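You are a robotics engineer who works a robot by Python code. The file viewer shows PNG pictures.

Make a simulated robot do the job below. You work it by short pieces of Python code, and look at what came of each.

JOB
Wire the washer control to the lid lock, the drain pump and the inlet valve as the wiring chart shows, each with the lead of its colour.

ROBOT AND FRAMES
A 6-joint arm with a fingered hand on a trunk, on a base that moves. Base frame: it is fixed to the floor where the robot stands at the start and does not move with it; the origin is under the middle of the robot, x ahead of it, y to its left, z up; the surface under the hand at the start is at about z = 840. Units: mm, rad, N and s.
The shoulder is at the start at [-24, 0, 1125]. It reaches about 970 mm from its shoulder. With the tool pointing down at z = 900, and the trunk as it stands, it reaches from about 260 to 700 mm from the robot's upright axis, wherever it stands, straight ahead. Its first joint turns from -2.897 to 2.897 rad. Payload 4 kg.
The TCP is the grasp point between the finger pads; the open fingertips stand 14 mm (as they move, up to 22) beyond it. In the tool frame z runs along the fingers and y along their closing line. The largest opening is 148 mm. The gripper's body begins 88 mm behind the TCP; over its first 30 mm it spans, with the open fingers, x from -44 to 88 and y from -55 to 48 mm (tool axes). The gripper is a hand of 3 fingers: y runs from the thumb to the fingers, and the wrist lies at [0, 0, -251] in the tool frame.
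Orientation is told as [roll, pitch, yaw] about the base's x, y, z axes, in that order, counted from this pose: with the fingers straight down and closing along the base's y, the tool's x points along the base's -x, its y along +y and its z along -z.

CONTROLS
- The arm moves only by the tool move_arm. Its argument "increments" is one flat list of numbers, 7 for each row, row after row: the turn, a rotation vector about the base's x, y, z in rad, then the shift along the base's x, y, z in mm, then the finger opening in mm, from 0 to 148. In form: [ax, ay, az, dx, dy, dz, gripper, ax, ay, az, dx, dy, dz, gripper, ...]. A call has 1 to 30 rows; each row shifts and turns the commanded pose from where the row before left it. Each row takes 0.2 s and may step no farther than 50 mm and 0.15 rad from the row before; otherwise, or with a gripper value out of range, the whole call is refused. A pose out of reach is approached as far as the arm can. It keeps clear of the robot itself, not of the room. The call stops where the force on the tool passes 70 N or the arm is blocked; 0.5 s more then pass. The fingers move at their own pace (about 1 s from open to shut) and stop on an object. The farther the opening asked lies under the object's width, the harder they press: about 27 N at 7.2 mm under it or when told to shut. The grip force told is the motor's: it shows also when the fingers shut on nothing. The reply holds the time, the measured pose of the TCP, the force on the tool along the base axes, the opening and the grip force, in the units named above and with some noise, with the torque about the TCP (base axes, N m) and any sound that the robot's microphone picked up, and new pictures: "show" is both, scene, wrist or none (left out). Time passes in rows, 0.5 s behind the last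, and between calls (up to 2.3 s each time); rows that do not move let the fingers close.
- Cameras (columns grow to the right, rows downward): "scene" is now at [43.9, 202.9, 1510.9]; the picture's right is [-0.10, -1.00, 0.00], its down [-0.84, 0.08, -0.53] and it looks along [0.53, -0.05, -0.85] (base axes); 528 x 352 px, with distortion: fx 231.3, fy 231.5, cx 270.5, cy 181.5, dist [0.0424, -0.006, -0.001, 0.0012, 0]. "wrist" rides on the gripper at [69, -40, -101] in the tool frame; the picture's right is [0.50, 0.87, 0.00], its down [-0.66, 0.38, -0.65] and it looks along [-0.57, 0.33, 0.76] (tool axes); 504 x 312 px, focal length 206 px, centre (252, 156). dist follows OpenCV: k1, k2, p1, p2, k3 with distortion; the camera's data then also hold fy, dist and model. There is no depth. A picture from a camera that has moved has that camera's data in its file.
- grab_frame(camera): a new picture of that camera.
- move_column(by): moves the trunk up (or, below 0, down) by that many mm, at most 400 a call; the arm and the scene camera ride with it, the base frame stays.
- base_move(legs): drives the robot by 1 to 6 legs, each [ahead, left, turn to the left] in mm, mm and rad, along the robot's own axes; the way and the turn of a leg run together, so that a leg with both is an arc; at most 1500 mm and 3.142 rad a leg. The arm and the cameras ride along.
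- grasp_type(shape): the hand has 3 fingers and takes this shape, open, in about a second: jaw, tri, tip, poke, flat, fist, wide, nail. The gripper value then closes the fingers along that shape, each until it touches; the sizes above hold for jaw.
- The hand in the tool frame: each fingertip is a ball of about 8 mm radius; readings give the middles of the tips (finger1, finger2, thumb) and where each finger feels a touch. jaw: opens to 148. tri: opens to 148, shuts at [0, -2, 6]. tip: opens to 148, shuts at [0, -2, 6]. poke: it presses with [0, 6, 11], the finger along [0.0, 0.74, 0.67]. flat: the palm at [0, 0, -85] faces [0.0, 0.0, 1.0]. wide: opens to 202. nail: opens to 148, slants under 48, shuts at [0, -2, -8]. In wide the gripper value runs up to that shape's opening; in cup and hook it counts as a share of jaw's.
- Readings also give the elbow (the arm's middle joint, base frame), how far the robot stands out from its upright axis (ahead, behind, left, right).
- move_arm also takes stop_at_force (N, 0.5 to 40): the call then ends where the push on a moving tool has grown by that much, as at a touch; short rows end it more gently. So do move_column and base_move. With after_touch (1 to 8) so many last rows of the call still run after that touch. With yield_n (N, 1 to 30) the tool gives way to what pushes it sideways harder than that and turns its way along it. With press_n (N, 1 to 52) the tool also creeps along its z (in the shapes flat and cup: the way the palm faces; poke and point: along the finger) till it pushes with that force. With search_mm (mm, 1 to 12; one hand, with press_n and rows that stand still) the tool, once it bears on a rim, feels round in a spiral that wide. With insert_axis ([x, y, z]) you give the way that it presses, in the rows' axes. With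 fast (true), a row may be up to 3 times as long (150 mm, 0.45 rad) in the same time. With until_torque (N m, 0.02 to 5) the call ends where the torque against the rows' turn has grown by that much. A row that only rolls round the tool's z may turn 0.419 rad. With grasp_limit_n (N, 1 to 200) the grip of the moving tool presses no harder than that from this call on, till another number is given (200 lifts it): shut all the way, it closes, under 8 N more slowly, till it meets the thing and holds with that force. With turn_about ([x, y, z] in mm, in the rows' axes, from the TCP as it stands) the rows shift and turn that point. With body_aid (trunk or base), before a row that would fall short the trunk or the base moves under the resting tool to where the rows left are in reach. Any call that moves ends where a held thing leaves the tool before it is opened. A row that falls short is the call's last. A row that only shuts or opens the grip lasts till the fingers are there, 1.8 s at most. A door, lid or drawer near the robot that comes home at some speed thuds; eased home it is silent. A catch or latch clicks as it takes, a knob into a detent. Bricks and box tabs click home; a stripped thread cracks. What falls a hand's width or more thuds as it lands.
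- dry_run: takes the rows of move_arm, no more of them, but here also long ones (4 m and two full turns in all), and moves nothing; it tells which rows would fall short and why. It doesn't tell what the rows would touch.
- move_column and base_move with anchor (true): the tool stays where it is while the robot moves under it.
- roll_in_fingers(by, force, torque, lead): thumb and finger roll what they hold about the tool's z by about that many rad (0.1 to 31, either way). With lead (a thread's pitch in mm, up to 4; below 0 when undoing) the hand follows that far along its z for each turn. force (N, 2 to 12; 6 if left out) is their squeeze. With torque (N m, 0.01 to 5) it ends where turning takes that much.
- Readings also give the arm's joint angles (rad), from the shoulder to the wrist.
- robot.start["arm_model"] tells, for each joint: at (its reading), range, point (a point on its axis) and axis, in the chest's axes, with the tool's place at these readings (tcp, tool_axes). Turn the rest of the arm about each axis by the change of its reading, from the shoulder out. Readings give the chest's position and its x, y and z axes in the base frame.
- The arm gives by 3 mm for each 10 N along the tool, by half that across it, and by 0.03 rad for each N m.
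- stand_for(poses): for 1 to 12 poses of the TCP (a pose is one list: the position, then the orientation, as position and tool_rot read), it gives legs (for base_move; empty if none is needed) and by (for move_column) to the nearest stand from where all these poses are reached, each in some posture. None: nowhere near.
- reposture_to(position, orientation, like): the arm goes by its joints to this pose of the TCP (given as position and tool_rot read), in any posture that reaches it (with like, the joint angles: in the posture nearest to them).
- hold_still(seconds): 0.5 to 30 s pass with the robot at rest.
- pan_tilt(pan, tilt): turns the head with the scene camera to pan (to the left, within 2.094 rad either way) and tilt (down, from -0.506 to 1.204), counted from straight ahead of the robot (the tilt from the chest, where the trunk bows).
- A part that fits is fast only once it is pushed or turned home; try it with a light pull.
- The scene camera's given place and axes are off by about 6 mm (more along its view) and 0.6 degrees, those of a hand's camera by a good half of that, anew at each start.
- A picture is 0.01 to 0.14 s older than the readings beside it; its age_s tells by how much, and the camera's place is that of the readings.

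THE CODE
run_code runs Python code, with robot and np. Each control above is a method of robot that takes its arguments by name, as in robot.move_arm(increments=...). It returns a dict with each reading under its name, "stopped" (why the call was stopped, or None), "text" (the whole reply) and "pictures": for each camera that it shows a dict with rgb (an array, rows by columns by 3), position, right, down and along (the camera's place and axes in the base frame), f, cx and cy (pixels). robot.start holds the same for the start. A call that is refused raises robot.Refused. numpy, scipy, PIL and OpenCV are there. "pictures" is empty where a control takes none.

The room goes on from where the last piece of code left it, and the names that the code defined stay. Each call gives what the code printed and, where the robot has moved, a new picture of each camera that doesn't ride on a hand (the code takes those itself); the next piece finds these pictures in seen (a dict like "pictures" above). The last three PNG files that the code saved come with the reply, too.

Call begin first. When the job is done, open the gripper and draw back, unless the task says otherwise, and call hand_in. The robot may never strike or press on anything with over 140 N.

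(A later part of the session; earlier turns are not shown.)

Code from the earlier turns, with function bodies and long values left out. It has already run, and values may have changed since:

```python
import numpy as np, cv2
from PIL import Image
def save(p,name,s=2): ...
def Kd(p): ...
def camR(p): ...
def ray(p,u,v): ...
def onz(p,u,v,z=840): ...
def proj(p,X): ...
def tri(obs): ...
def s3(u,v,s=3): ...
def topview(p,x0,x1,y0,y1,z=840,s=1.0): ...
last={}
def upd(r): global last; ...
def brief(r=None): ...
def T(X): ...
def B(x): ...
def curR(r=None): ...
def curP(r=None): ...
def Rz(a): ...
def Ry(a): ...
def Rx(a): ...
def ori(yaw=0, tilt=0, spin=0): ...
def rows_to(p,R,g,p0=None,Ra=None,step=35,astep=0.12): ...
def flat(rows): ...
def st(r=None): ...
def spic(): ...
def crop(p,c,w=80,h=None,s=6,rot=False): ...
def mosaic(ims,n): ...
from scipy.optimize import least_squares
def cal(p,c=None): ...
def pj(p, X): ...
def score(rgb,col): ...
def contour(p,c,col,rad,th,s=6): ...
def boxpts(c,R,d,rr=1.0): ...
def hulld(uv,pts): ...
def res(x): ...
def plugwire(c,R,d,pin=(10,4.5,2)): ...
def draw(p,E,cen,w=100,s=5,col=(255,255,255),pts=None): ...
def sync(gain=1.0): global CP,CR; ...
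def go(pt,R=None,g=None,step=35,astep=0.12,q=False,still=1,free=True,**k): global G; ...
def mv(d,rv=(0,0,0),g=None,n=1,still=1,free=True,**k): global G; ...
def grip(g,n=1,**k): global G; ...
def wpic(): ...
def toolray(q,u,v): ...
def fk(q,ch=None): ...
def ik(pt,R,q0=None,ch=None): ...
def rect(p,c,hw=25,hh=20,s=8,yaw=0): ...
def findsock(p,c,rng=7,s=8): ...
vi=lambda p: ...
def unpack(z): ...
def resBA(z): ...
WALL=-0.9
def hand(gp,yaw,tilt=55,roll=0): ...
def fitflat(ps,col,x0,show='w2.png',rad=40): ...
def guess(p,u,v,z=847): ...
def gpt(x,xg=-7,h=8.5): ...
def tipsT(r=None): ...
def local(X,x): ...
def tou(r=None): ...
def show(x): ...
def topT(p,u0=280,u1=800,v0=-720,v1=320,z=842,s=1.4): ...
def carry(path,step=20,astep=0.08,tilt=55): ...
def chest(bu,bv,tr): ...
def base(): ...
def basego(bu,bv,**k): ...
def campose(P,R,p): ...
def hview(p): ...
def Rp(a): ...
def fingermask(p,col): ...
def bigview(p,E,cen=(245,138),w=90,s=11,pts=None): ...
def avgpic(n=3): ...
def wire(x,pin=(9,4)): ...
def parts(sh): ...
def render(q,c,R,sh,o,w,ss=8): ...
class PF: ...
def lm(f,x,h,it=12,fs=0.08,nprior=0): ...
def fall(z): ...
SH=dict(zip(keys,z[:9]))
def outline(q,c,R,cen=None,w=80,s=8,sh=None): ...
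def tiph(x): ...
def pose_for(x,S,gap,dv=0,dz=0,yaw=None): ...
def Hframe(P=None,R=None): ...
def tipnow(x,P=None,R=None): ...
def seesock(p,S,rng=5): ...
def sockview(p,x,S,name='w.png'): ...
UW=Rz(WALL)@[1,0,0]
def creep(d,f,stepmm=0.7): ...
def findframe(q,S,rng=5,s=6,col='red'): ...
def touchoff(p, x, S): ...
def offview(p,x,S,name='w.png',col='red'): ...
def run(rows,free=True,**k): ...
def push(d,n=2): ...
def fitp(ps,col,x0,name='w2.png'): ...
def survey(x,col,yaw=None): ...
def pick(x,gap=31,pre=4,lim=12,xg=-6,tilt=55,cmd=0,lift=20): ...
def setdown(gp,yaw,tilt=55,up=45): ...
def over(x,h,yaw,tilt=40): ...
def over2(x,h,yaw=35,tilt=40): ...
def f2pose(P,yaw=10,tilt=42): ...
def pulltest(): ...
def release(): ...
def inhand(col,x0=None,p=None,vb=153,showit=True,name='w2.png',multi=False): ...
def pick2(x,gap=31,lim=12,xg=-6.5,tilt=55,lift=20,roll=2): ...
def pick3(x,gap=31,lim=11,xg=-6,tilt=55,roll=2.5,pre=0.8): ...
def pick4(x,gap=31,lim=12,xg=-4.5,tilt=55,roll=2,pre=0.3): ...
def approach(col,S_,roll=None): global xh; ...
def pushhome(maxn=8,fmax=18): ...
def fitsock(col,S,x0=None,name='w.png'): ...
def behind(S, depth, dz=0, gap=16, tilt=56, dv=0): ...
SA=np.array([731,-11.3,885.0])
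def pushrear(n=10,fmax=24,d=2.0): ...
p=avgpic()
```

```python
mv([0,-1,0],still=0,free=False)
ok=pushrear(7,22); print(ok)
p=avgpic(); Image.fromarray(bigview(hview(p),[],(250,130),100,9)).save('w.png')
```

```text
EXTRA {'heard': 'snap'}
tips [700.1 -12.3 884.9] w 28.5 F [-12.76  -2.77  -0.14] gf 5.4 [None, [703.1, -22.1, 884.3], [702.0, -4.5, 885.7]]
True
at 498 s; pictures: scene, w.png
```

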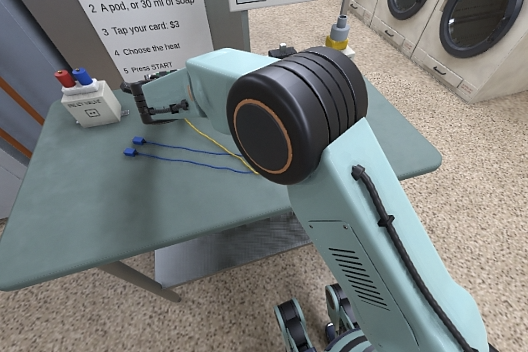

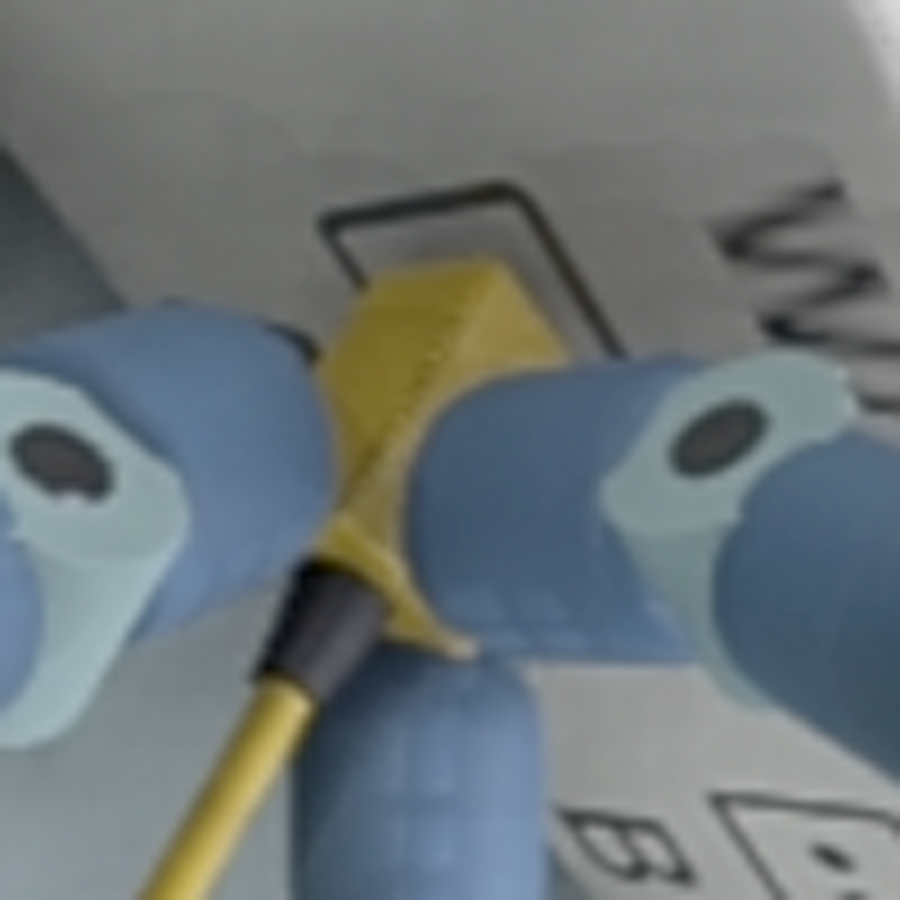

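```python
pushrear(2,17)
mv(-9*UW,n=3,still=0,free=False); grip(24,1,grasp_limit_n=6); mv(-12*UW,n=3,still=0,free=False); grip(34,1); mv([-8,0,25],n=4,free=False); sync(); st()
Sx,z,ps_=fitsock('yellow',SA,[9,0,0,0,0,0],name='w2.png')
go(*hand([600,-20,990],0,35),g=80,q=True)
go(*hand([520,-250,1060],40,25),g=120,q=True)
go(*hand([480,-330,1080],100,20),g=120); PV=wpic(); save(PV,'w.png',3)
Image.fromarray(topT(spic())).save('t.png')
```

```text
tips [701.9 -11.5 886.1] w 28.5 F [-14.32  -2.04  -0.28] gf 4.4 [None, [704.1, -21.1, 885.9], [703.2, -4.6, 885.6]]
tips [707.3 -10.4 886.7] w 29.0 F [-5.12 -0.03  0.1 ] gf 5.9 [[711.9, -12.2, 891.3], [708.5, -20.0, 888.9], [707.1, -2.1, 885.7]]
t 506.5 P [680.65 -10.34 920.1 ] rpy [  36.44   45.89 -134.86] F [ 0.95  0.91 -0.3 ] gap 34.6 gf 0.0  
socket [731.   -11.3  885.17] depth,yaw,pitch,roll [ 9.08 -0.9  -3.43  0.44 -0.03 -0.25] centre [717.92 -10.92 884.13]
t 512.3 P [ 477.44 -322.23 1089.  ] rpy [ 10.49  17.02 -48.57] F [0.7  0.09 0.7 ] gap 119.9 gf 0.1
at 512 s; pictures: scene, w2.png, w.png, t.png
```

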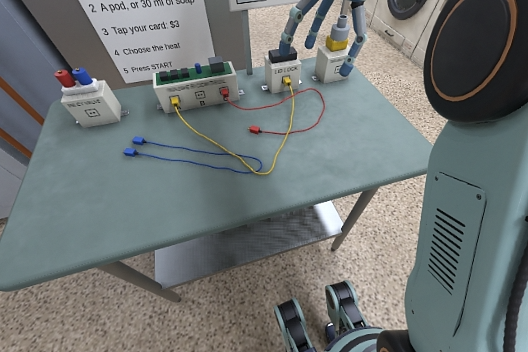

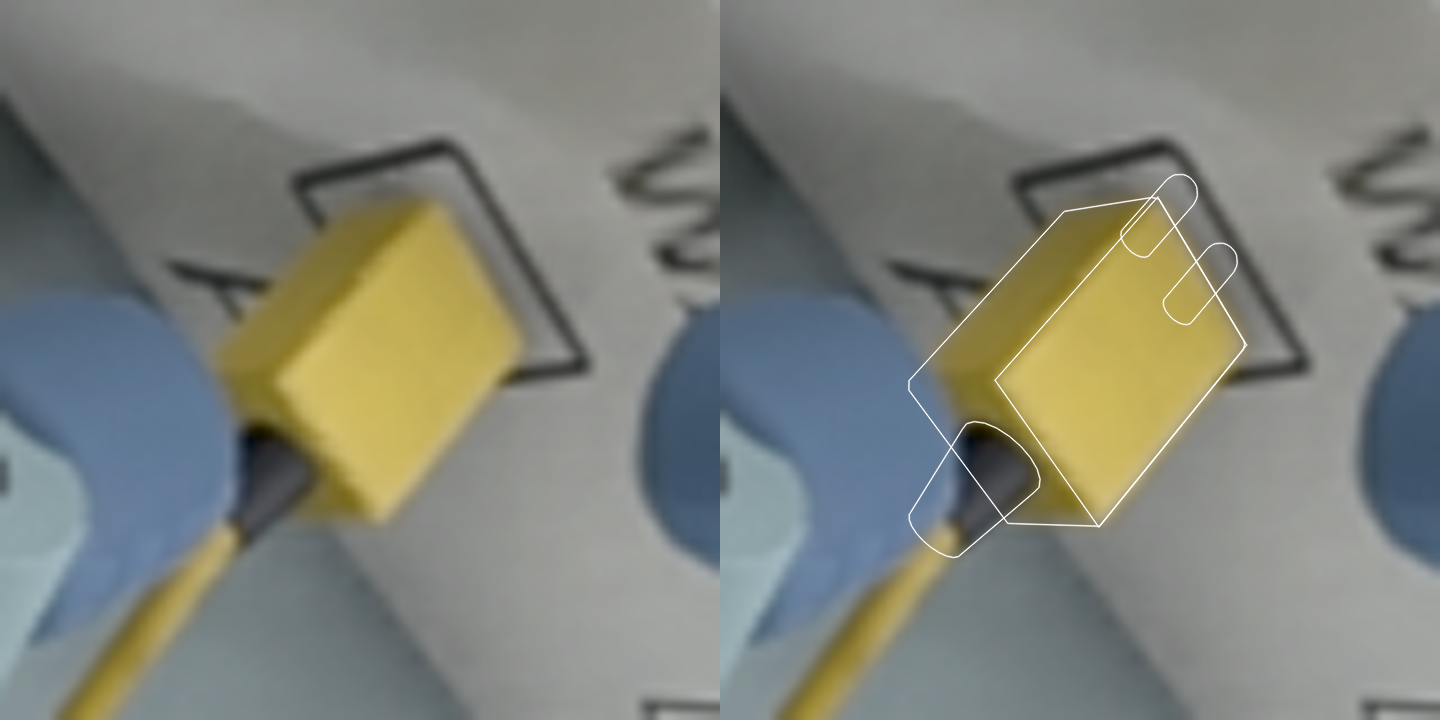

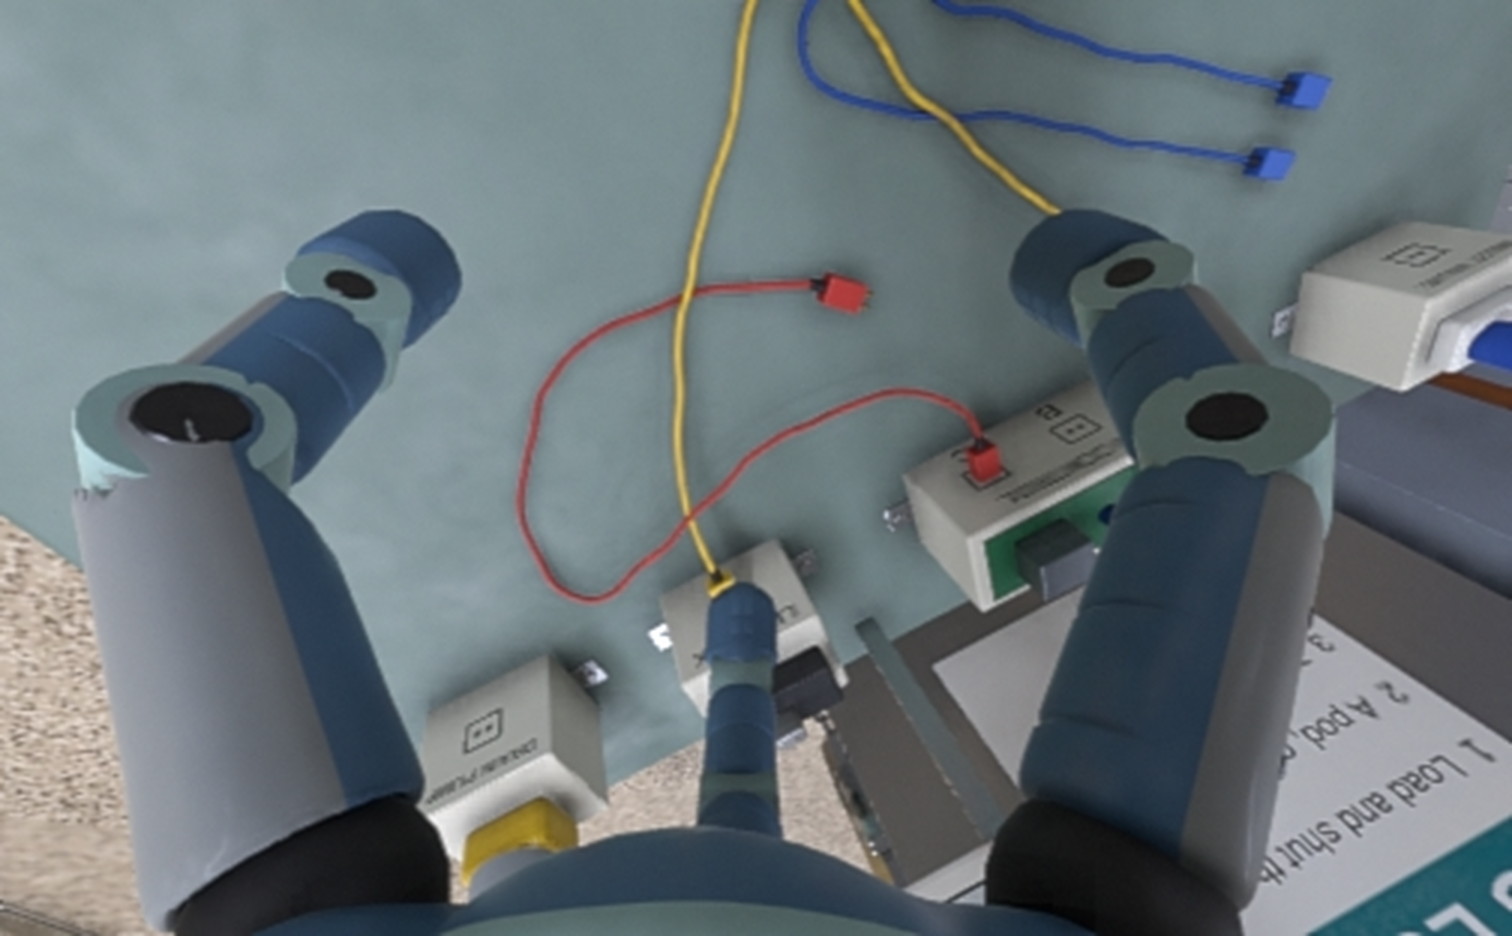

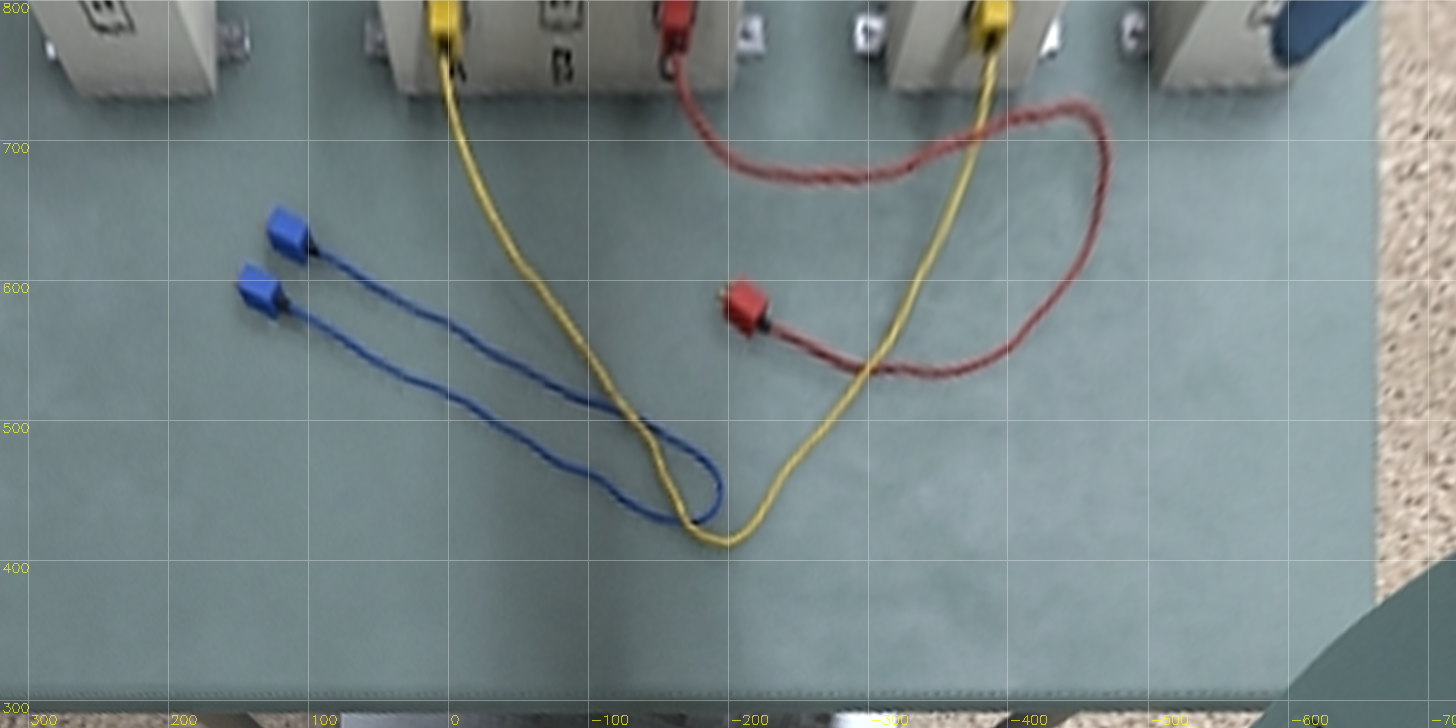

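```python
b1=np.array([624.3,110.2,61.4]); b2=np.array([586,131.5,61.2])
go(*hand([540,0,1020],60,30),g=90,q=True)
b1,ps=survey(b1,'blue'); save(ps[0],'w.png',2)
q=None
for gp,yaw,tl in [(gpt(b1),b1[2],55),([620,230,930],75,55),([590,100,1020],60,55),([540,-200,1000],30,50),([580,-480,940],0,50),([655,-555,890],0,55),([700,-555,890],-4,58)]:
    q,e,m=ik(*hand(gp,yaw,tl),q); print(q,e,m)
```

```text
blue [623.35 110.44  60.91] res 0.27
blue [623.09 110.64  61.11] 0.074
[-0.44, 0.593, 0.0, 1.08, 0.518, 0.728, 0.075]
[-0.39  0.57  0.    1.37  1.23  0.52 -0.65] 0.0 0.52
[-0.53  0.82  0.    0.66  0.74  0.87 -0.1 ] 0.0 0.54
[-0.43  0.33  0.    1.29  0.78  0.65 -0.09] 0.0 0.65
[ 0.02 -0.09  0.    1.89  0.94  0.51 -0.19] 0.0 0.51
[ 0.47  0.13  0.    1.8   1.23  0.44 -0.37] 0.0 0.44
[ 0.53  0.43  0.    1.54  1.48  0.49 -0.64] 0.0 0.44
[ 0.47  0.5   0.    1.42  1.55  0.39 -0.63] 0.0 0.39
at 518 s; pictures: scene, w2.png, w.png
```

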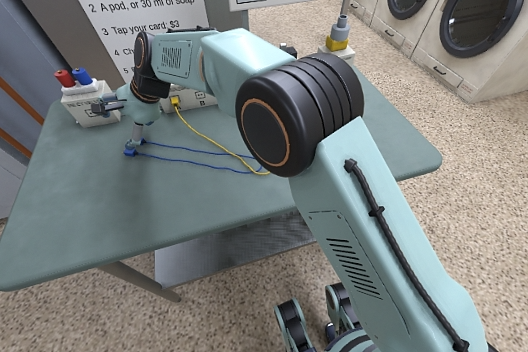

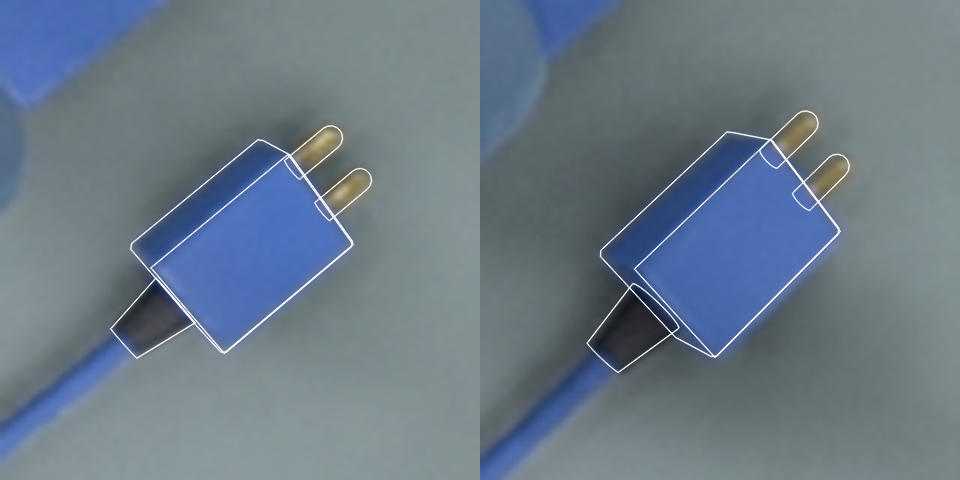

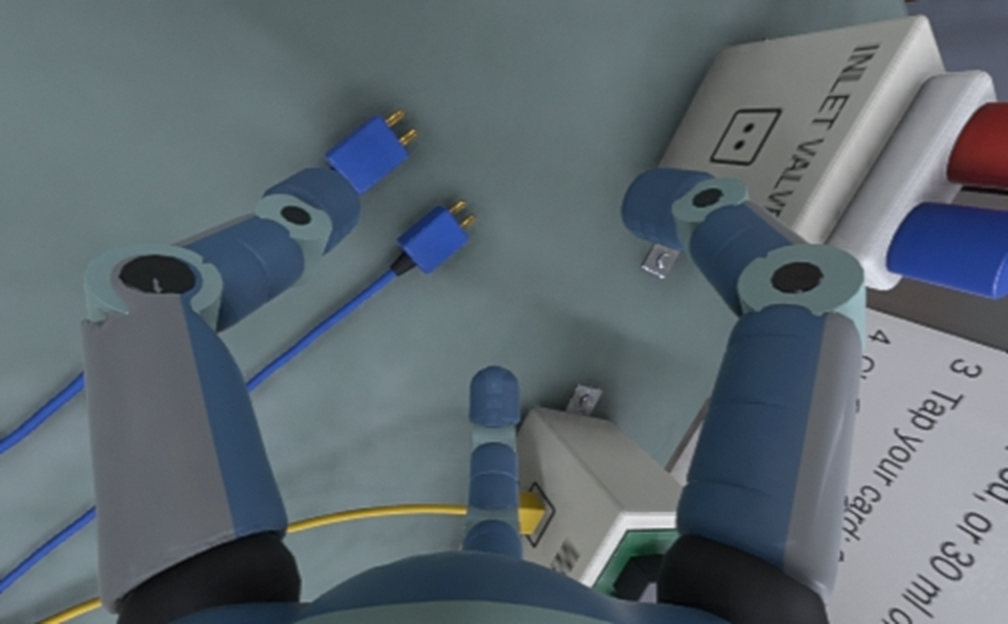

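```python
PK=pick4(b1,xg=-5.5); xh=inhand('blue',[7.5,0,-3,1,0,-2],multi=True)
```

```text
tips [[13.8, -1.0, 41.7], [-6.3, -19.7, 12.7], [-7.3, 20.3, 14.5]] touch [None, None, None] gap 30.6 gf 0.1 F [-0.04  0.28 -0.2 ]
STOPPED stopped in row 8: the force on the tool changed by as much as was asked; the commanded pose now lies on the row's line, as far along as the tool got
tips [[13.4, -2.3, 37.5], [-6.8, -21.3, 9.2], [-7.2, 20.2, 10.0]] touch [None, [-6.1, -24.1, 1.5], None] gap 30.2 gf 0.0 F [-0.63 -1.3   3.06]
tips [[6.2, -1.0, 27.3], [-3.1, -15.8, 10.3], [-2.7, 13.6, 10.0]] touch [None, [-2.2, -10.3, 10.9], [-3.4, 8.4, 11.3]] gap 17.9 gf 4.3 F [-0.22 -0.41  0.51]
tips [[-1.7, -0.4, 25.1], [-2.0, -16.3, 12.2], [-3.4, 12.8, 11.8]] touch [[3.0, -4.7, 16.3], [-3.1, -11.7, 12.9], [-3.3, 7.5, 12.6]] gap 16.5 gf 11.9 F [0.03 0.06 0.06]
tips [[-2.6, -1.4, 34.0], [-3.7, -15.6, 21.4], [-3.3, 13.6, 22.4]] touch [[0.9, -4.6, 26.6], [-4.2, -10.2, 20.1], [-3.3, 7.1, 21.6]] gap 15.9 gf 12.1 F [-0.28 -0.39 -0.31]
[[2.3, 2.7, -0.4], [-14.2, 10.1, 5.7], [0.6, -15.1, 6.0]]
   [ 7.88 -1.68 -2.84  2.34 -0.78 -3.54] 0.814
   [ 7.88 -1.72 -2.75  2.26 -0.91 -4.04] 0.802
   [ 8.07 -1.82 -3.04  2.75 -1.35 -3.37] 0.804
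   [ 7.89 -1.71 -2.89  2.31 -0.68 -3.92] 0.816
   [ 7.98 -1.8  -3.02  2.41 -0.78 -4.46] 0.784
inhand [ 7.98 -1.8  -3.02  2.41 -0.78 -4.46] tip [30.15 -0.87 -2.72] pinch in plug [-6.36  0.47  4.73] res 0.784
at 527 s; pictures: scene, w.png, w2.png
```

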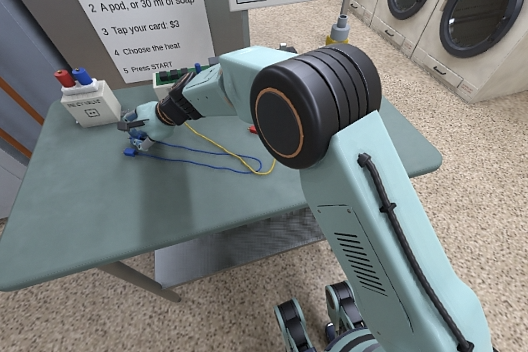

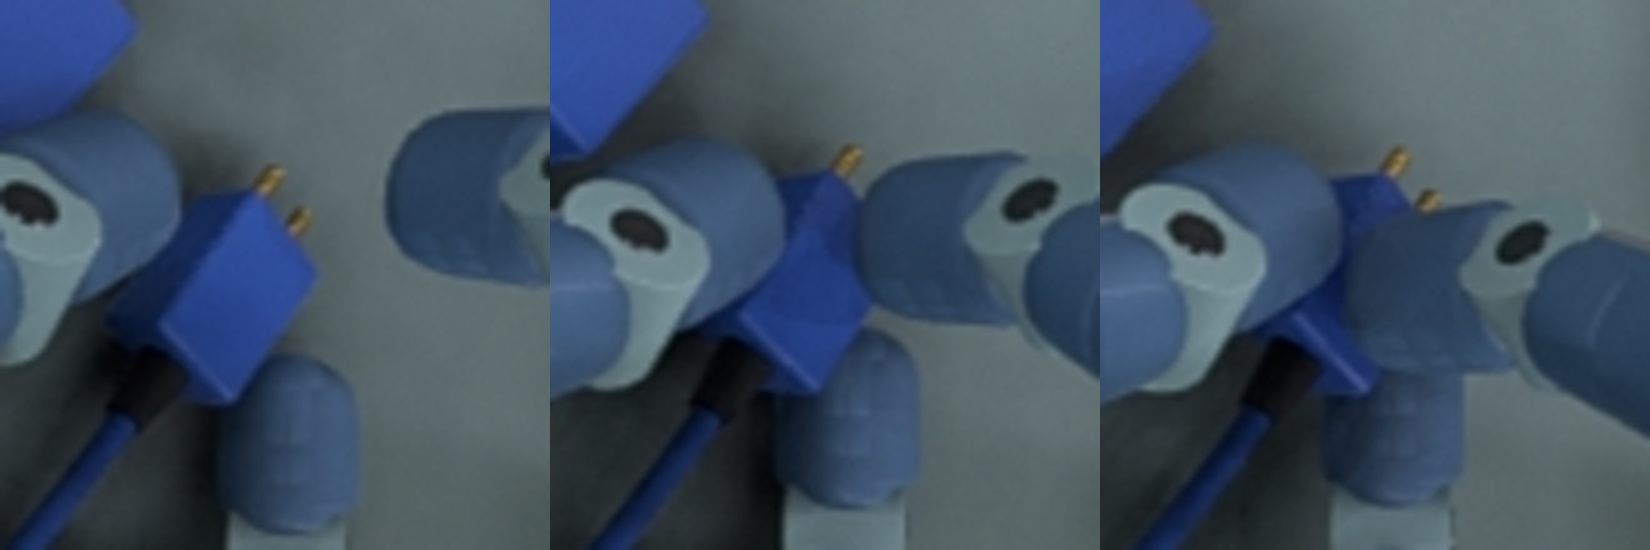

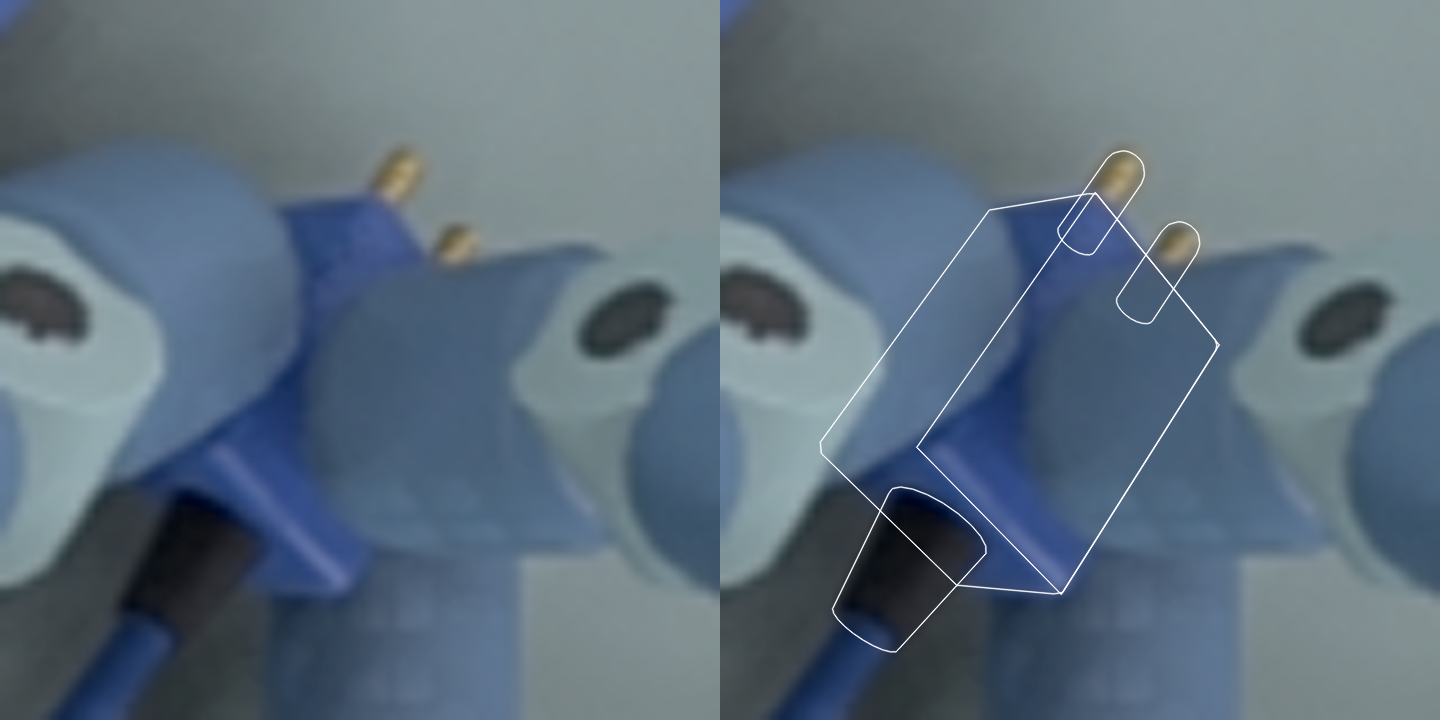

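```python
carry([([625,130,895],65),([630,240,930],72)],step=15)
save(spic(),'s2.png',2)
carry([([590,100,1020],60),([560,-120,1030],40,50)],step=18); print(last.get('touch'))
save(spic(),'s.png',2); save(wpic(),'w.png',2)
```

```text
t 529.5 P [628.3  241.42 940.3 ] rpy [ 35.41  45.49 -63.01] F [-0.77 -0.67 -0.9 ] gap 16.2 gf 12.2  
t 534.7 P [ 561.55 -118.54 1040.3 ] rpy [ 31.   41.2 -97.9] F [ 0.34  0.12 -0.4 ] gap 16.8 gf 11.9  
[[-3.6, 3.7, 7.9], [-11.9, 3.8, 5.0], [-2.4, -11.7, 6.1]]
at 535 s; pictures: scene, s2.png, s.png, w.png
```

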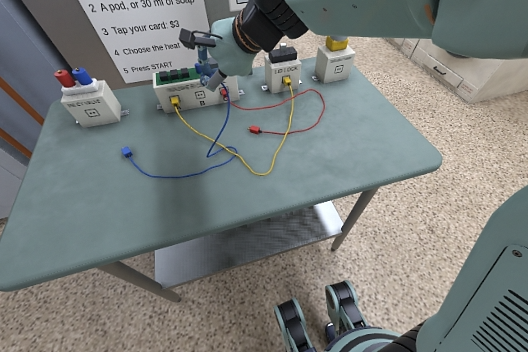

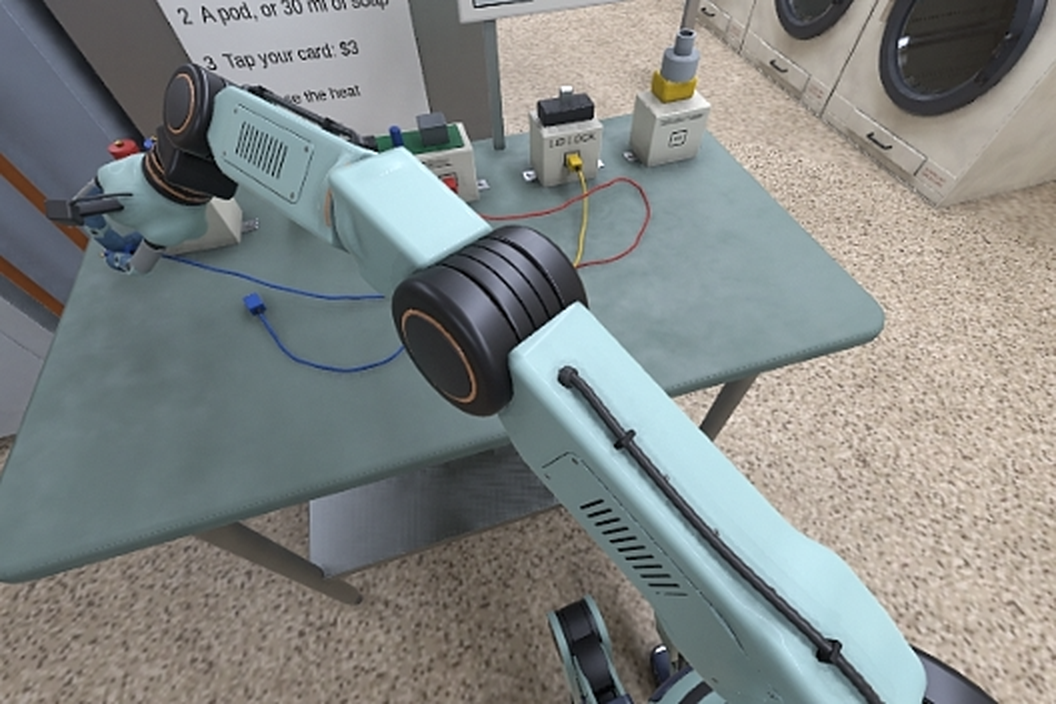

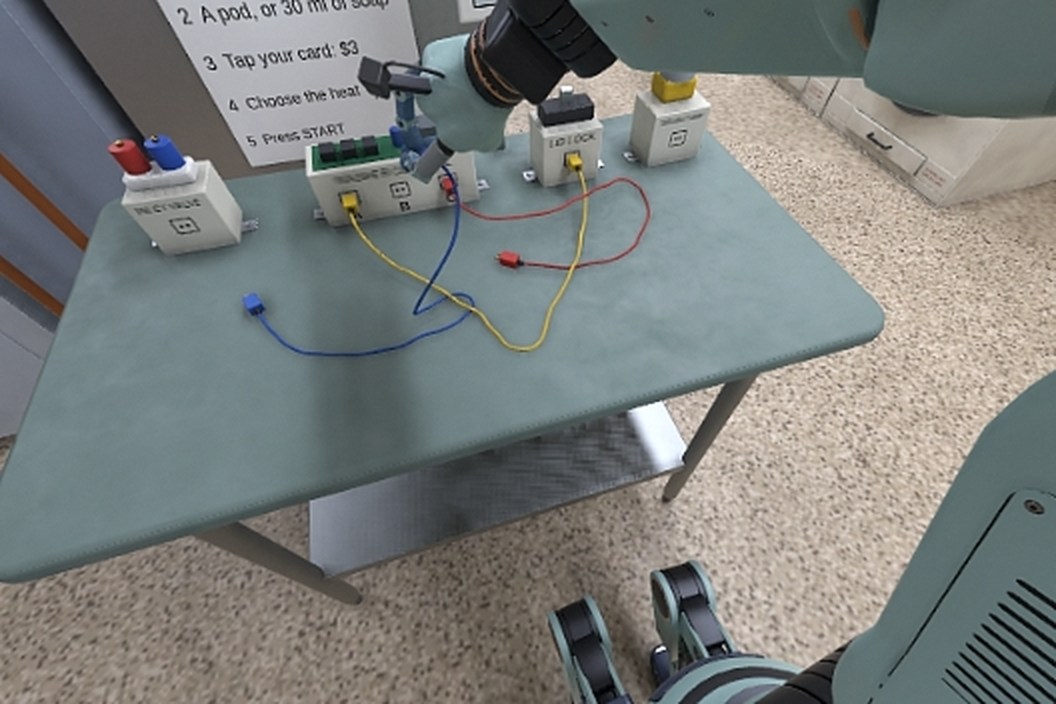

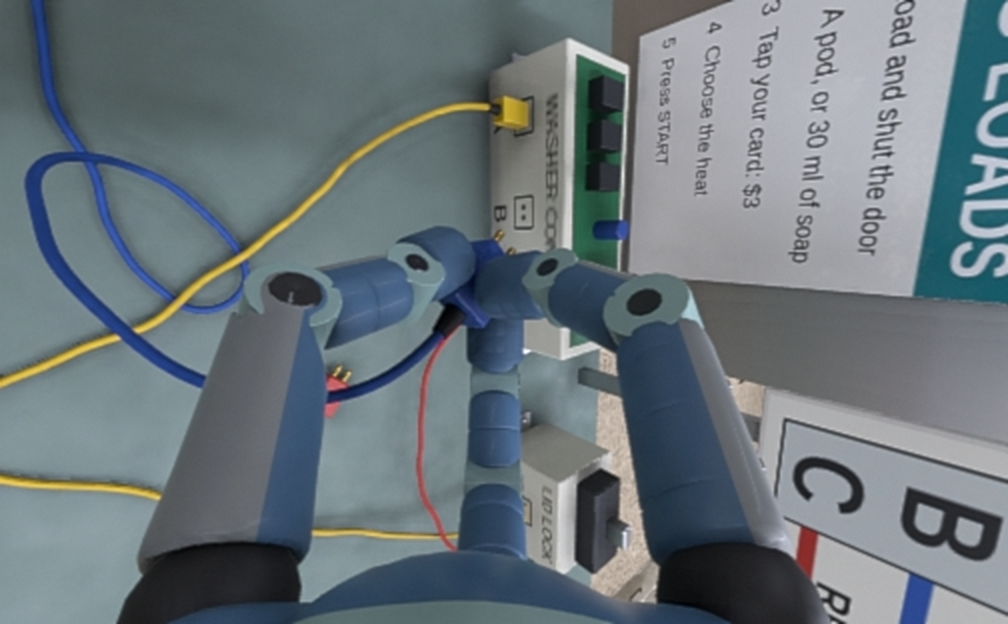

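```python
carry([([600,80,1050],55,55),([610,270,1060],70,55)],step=18); print(last.get('touch'))
save(wpic(),'w.png',2)
carry([([630,100,1100],55,55),([640,-100,1110],35,55)],step=18); print(last.get('touch'))
save(spic(),'s.png',2); save(wpic(),'w2.png',2)
```

```text
would fall short: row 4 (row 4: the arm is stretched; short by 30.0 mm and 0.035 rad; the last pose is in reach with the trunk moved by 100.0 mm; with body_aid the robot looks for a place from which the rows are in reach)
fingertips at the last pose, as now bent (base frame): [[320.0, 587.0, 1074.0], [334.0, 590.0, 1062.0], [306.0, 582.0, 1061.0]]
Traceback (most recent call last):
  File "code95", line 1, in <module>
    carry([([600,80,1050],55,55),([610,270,1060],70,55)],step=18); print(last.get('touch'))
    ~~~~~^^^^^^^^^^^^^^^^^^^^^^^^^^^^^^^^^^^^^^^^^^^^^^^^^^^^^^^^
  File "code29", line 9, in carry
    if 'every row is in reach' not in d['text']: print(d['text']); raise RuntimeError('reach')
                                                                   ^^^^^^^^^^^^^^^^^^^^^^^^^^^
RuntimeError: reach
at 535 s; pictures: scene
```

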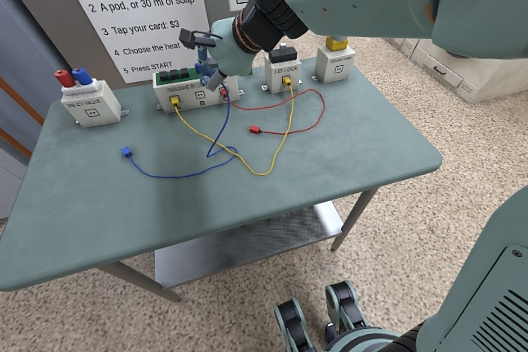

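```python
carry([([560,80,1050],55,55),([510,290,1050],72,55)],step=18); print(last.get('touch'))
save(wpic(),'w.png',2)
carry([([600,100,1100],55,55),([630,-100,1110],35,55)],step=18); print(last.get('touch'))
save(spic(),'s.png',2); save(wpic(),'w2.png',2)
```

```text
t 540.3 P [ 508.94  291.76 1061.9 ] rpy [ 35.52  45.21 -62.84] F [-0.45 -0.92 -1.2 ] gap 16.8 gf 12.4  
[None, [-11.5, 3.4, 6.2], [-3.0, -11.3, 6.3]]
t 546.5 P [ 631.    -96.36 1120.5 ] rpy [ 35.7   45.21 -99.57] F [-0.01  0.64  0.4 ] gap 16.9 gf 11.9  
[None, [-11.4, 3.8, 6.3], [-3.1, -10.8, 5.8]]
at 547 s; pictures: scene, w.png, s.png, w2.png
```

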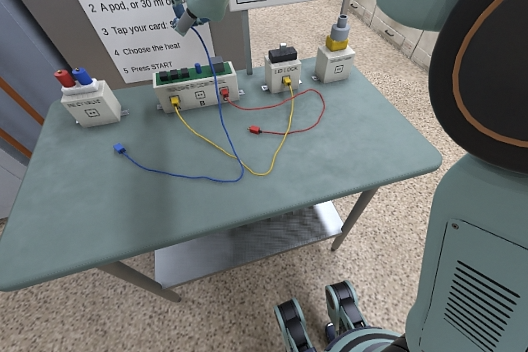

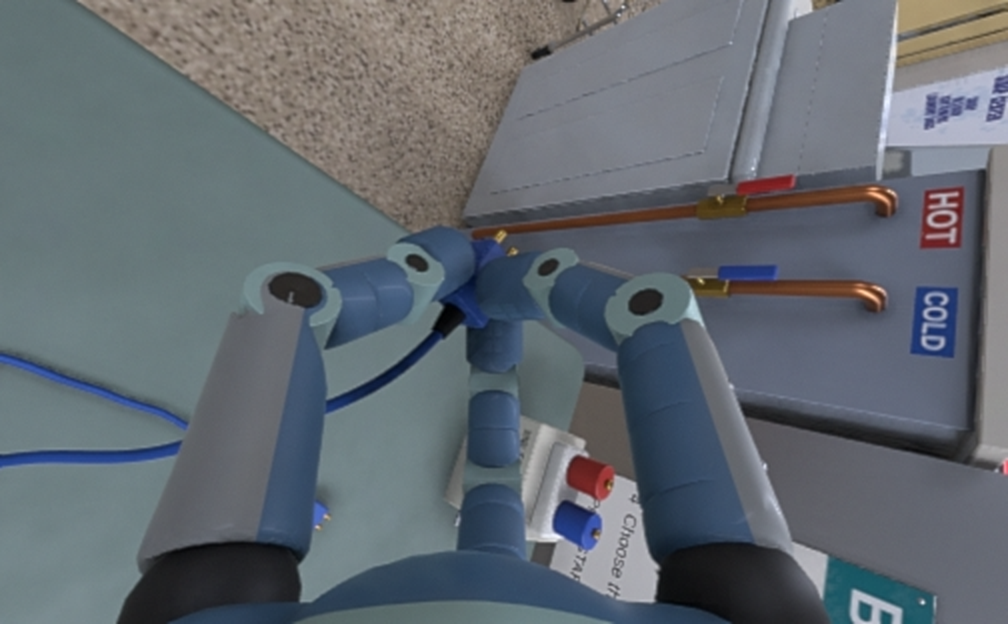

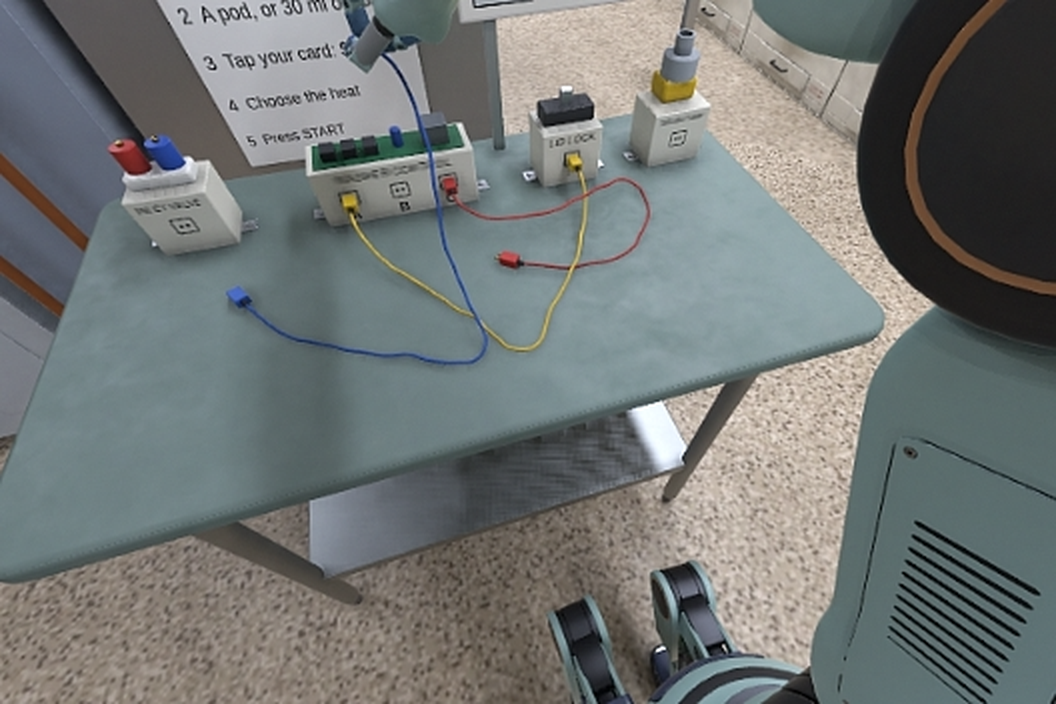

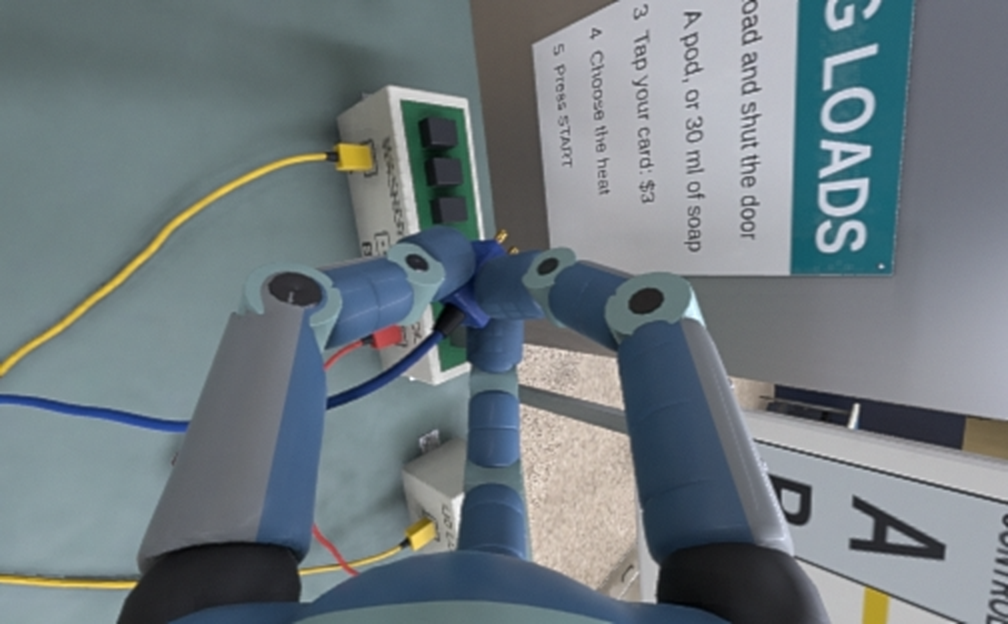

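```python
carry([([560,-250,1050],15,50),([530,-430,965],0,50),([580,-545,910],-3,52)],step=18); save(spic(),'s.png',2)
carry([([655,-555,890],-3,55)],step=12); print(last.get('touch'),last['joint angles'])
p=avgpic(); xh=inhand('blue',xh,p,multi=True); save(p,'w.png',2)
S_=seesock(p,np.array([721.5,-556,884.3]))
```

```text
t 553.6 P [ 579.93 -544.47  920.4 ] rpy [  32.72   42.97 -139.79] F [-0.22 -0.46 -0.9 ] gap 16.6 gf 11.8  
t 555.7 P [ 654.15 -554.9   900.4 ] rpy [  35.47   45.44 -137.78] F [-0.06  0.42 -0.8 ] gap 16.2 gf 12.5  
[[-1.4, -0.8, 7.2], [-11.0, 4.3, 6.4], [-2.5, -11.3, 6.3]] [0.518, 0.414, 0.0, 1.557, 1.524, 0.44, -0.646]
   [ 8.35 -1.65 -2.77 -0.46 -3.77 -2.04] 0.978
   [ 7.79 -1.56 -1.44 -2.27 -4.66 14.22] 0.961
   [ 8.   -1.7  -1.74 -2.12 -5.   11.98] 0.957
   [ 7.79 -1.5  -1.42 -2.88 -3.52 15.24] 0.951
   [ 8.7  -1.97 -3.76 -0.8  -1.74 -3.52] 1.019
inhand [ 7.79 -1.5  -1.42 -2.88 -3.52 15.24] tip [29.92 -2.61 -0.06] pinch in plug [-6.7   1.43  2.43] res 0.951
socket seen [ 721.5  -554.88  884.92] 0.98
at 556 s; pictures: scene, s.png, w2.png, w.png
```

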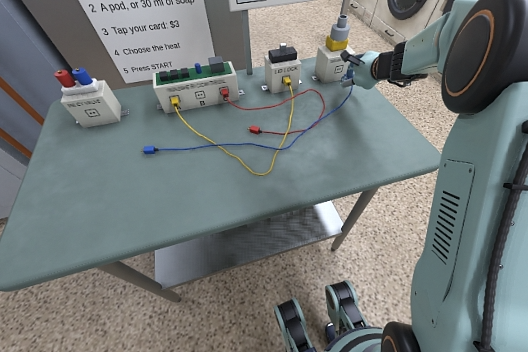

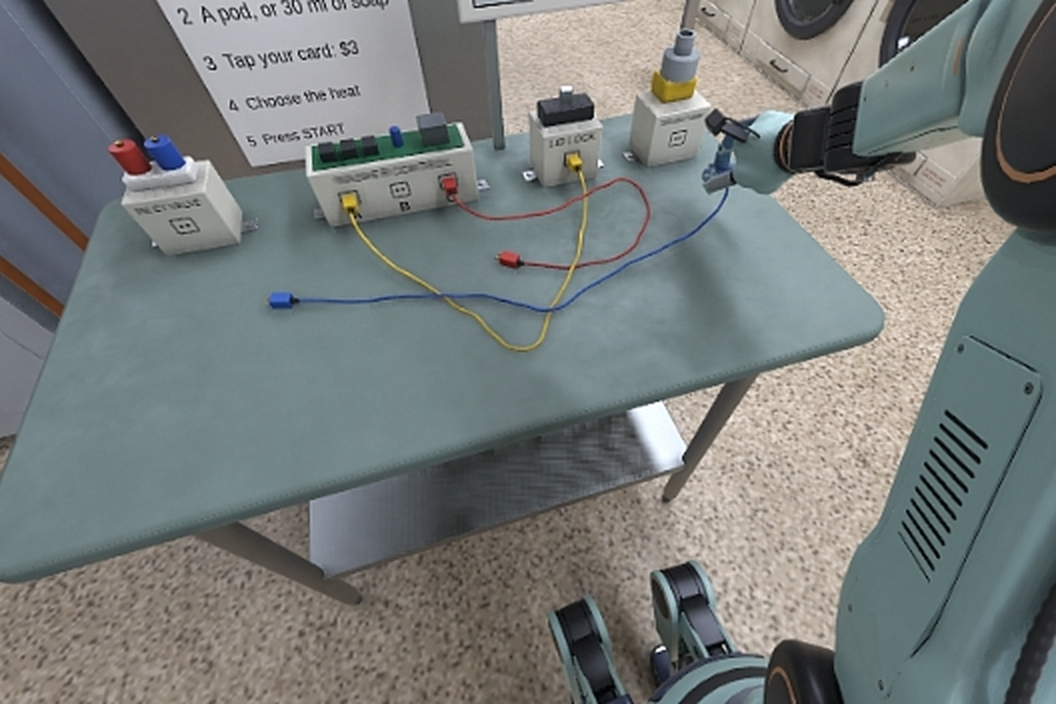

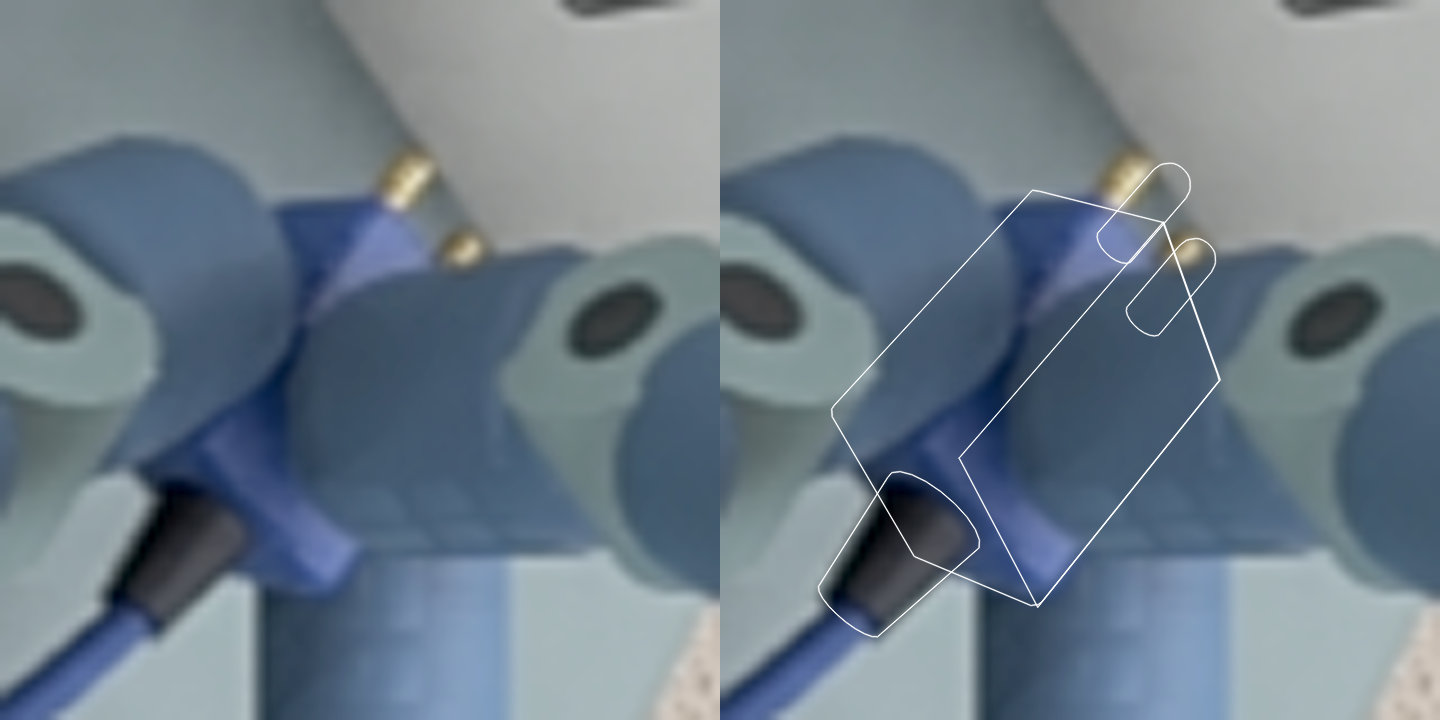

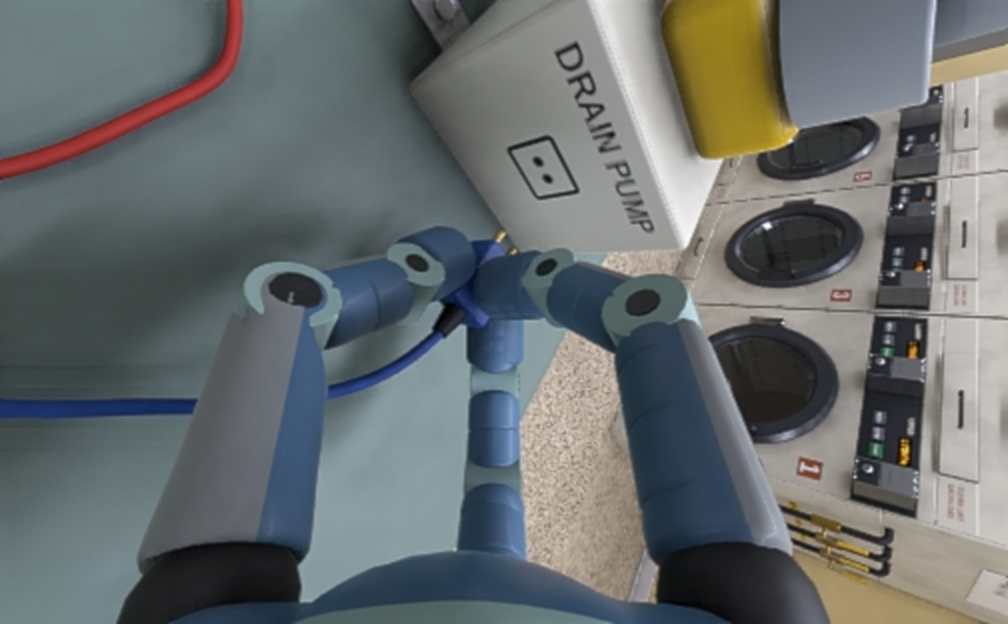

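```python
def manfit(p,F,x0=None,cen=(245,138),w=80,s=9,name='w2.png'):
    q=hview(p); pt,Rh=hand([0,0,0],0); tp=np.array([T(B(pt)+Rh@t) for t in p['tips']]); mid=(tp[1]+tp[2])/2
    L,W,H=SH['L']/2,SH['W']/2,SH['H']/2; e=0.3
    M=dict(pl=[L+SH['pl']-SH['pr'],4,0],pr=[L+SH['pl']-SH['pr'],-4,0],flt=[L-e,W-e,H-e],rrt=[-L+e,-W+e,H-e],rlt=[-L+e,W-e,H-e],rel=[-L-SH['rl'],0,0])
    def f(x):
        R=Rp(x[3:]); m=(np.array([mid[0],0.7*mid[1],mid[2]])-x[:3])@R
        out=[(pj(q,x[:3]+R@M[k])[0]-((np.array(uv)+.5)/s-.5-w//2+cen))/(0.8 if k=='rlt' else 0.4) for k,uv in F.items()]
        return np.r_[np.concatenate(out),m[1]/0.7,(m[2]-5)/1.5,x[5]/5,x[3]/5]
    r=least_squares(f,[8,0,-3,0,0,0] if x0 is None else x0); x=r.x; print('manual',x,'tip',tiph(x),'res',np.abs(r.fun).mean().round(2),'sd',np.sqrt(np.diag(np.linalg.inv(r.jac.T@r.jac))))
    Image.fromarray(outline(q,x[:3],Rp(x[3:]),cen,w,s)).save(name); return x
xh=manfit(p,dict(pl=(415,172),pr=(467,251),flt=(380,198),rrt=(322,596),rlt=(198,432),rel=(133,617)))
```

```text
manual [ 7.82 -1.41 -2.86 -0.03 -2.62 -2.88] tip [29.99 -1.42 -1.84] res 0.76 sd [0.43 0.44 0.66 0.62 0.84 1.41]
at 556 s; pictures: w2.png
```

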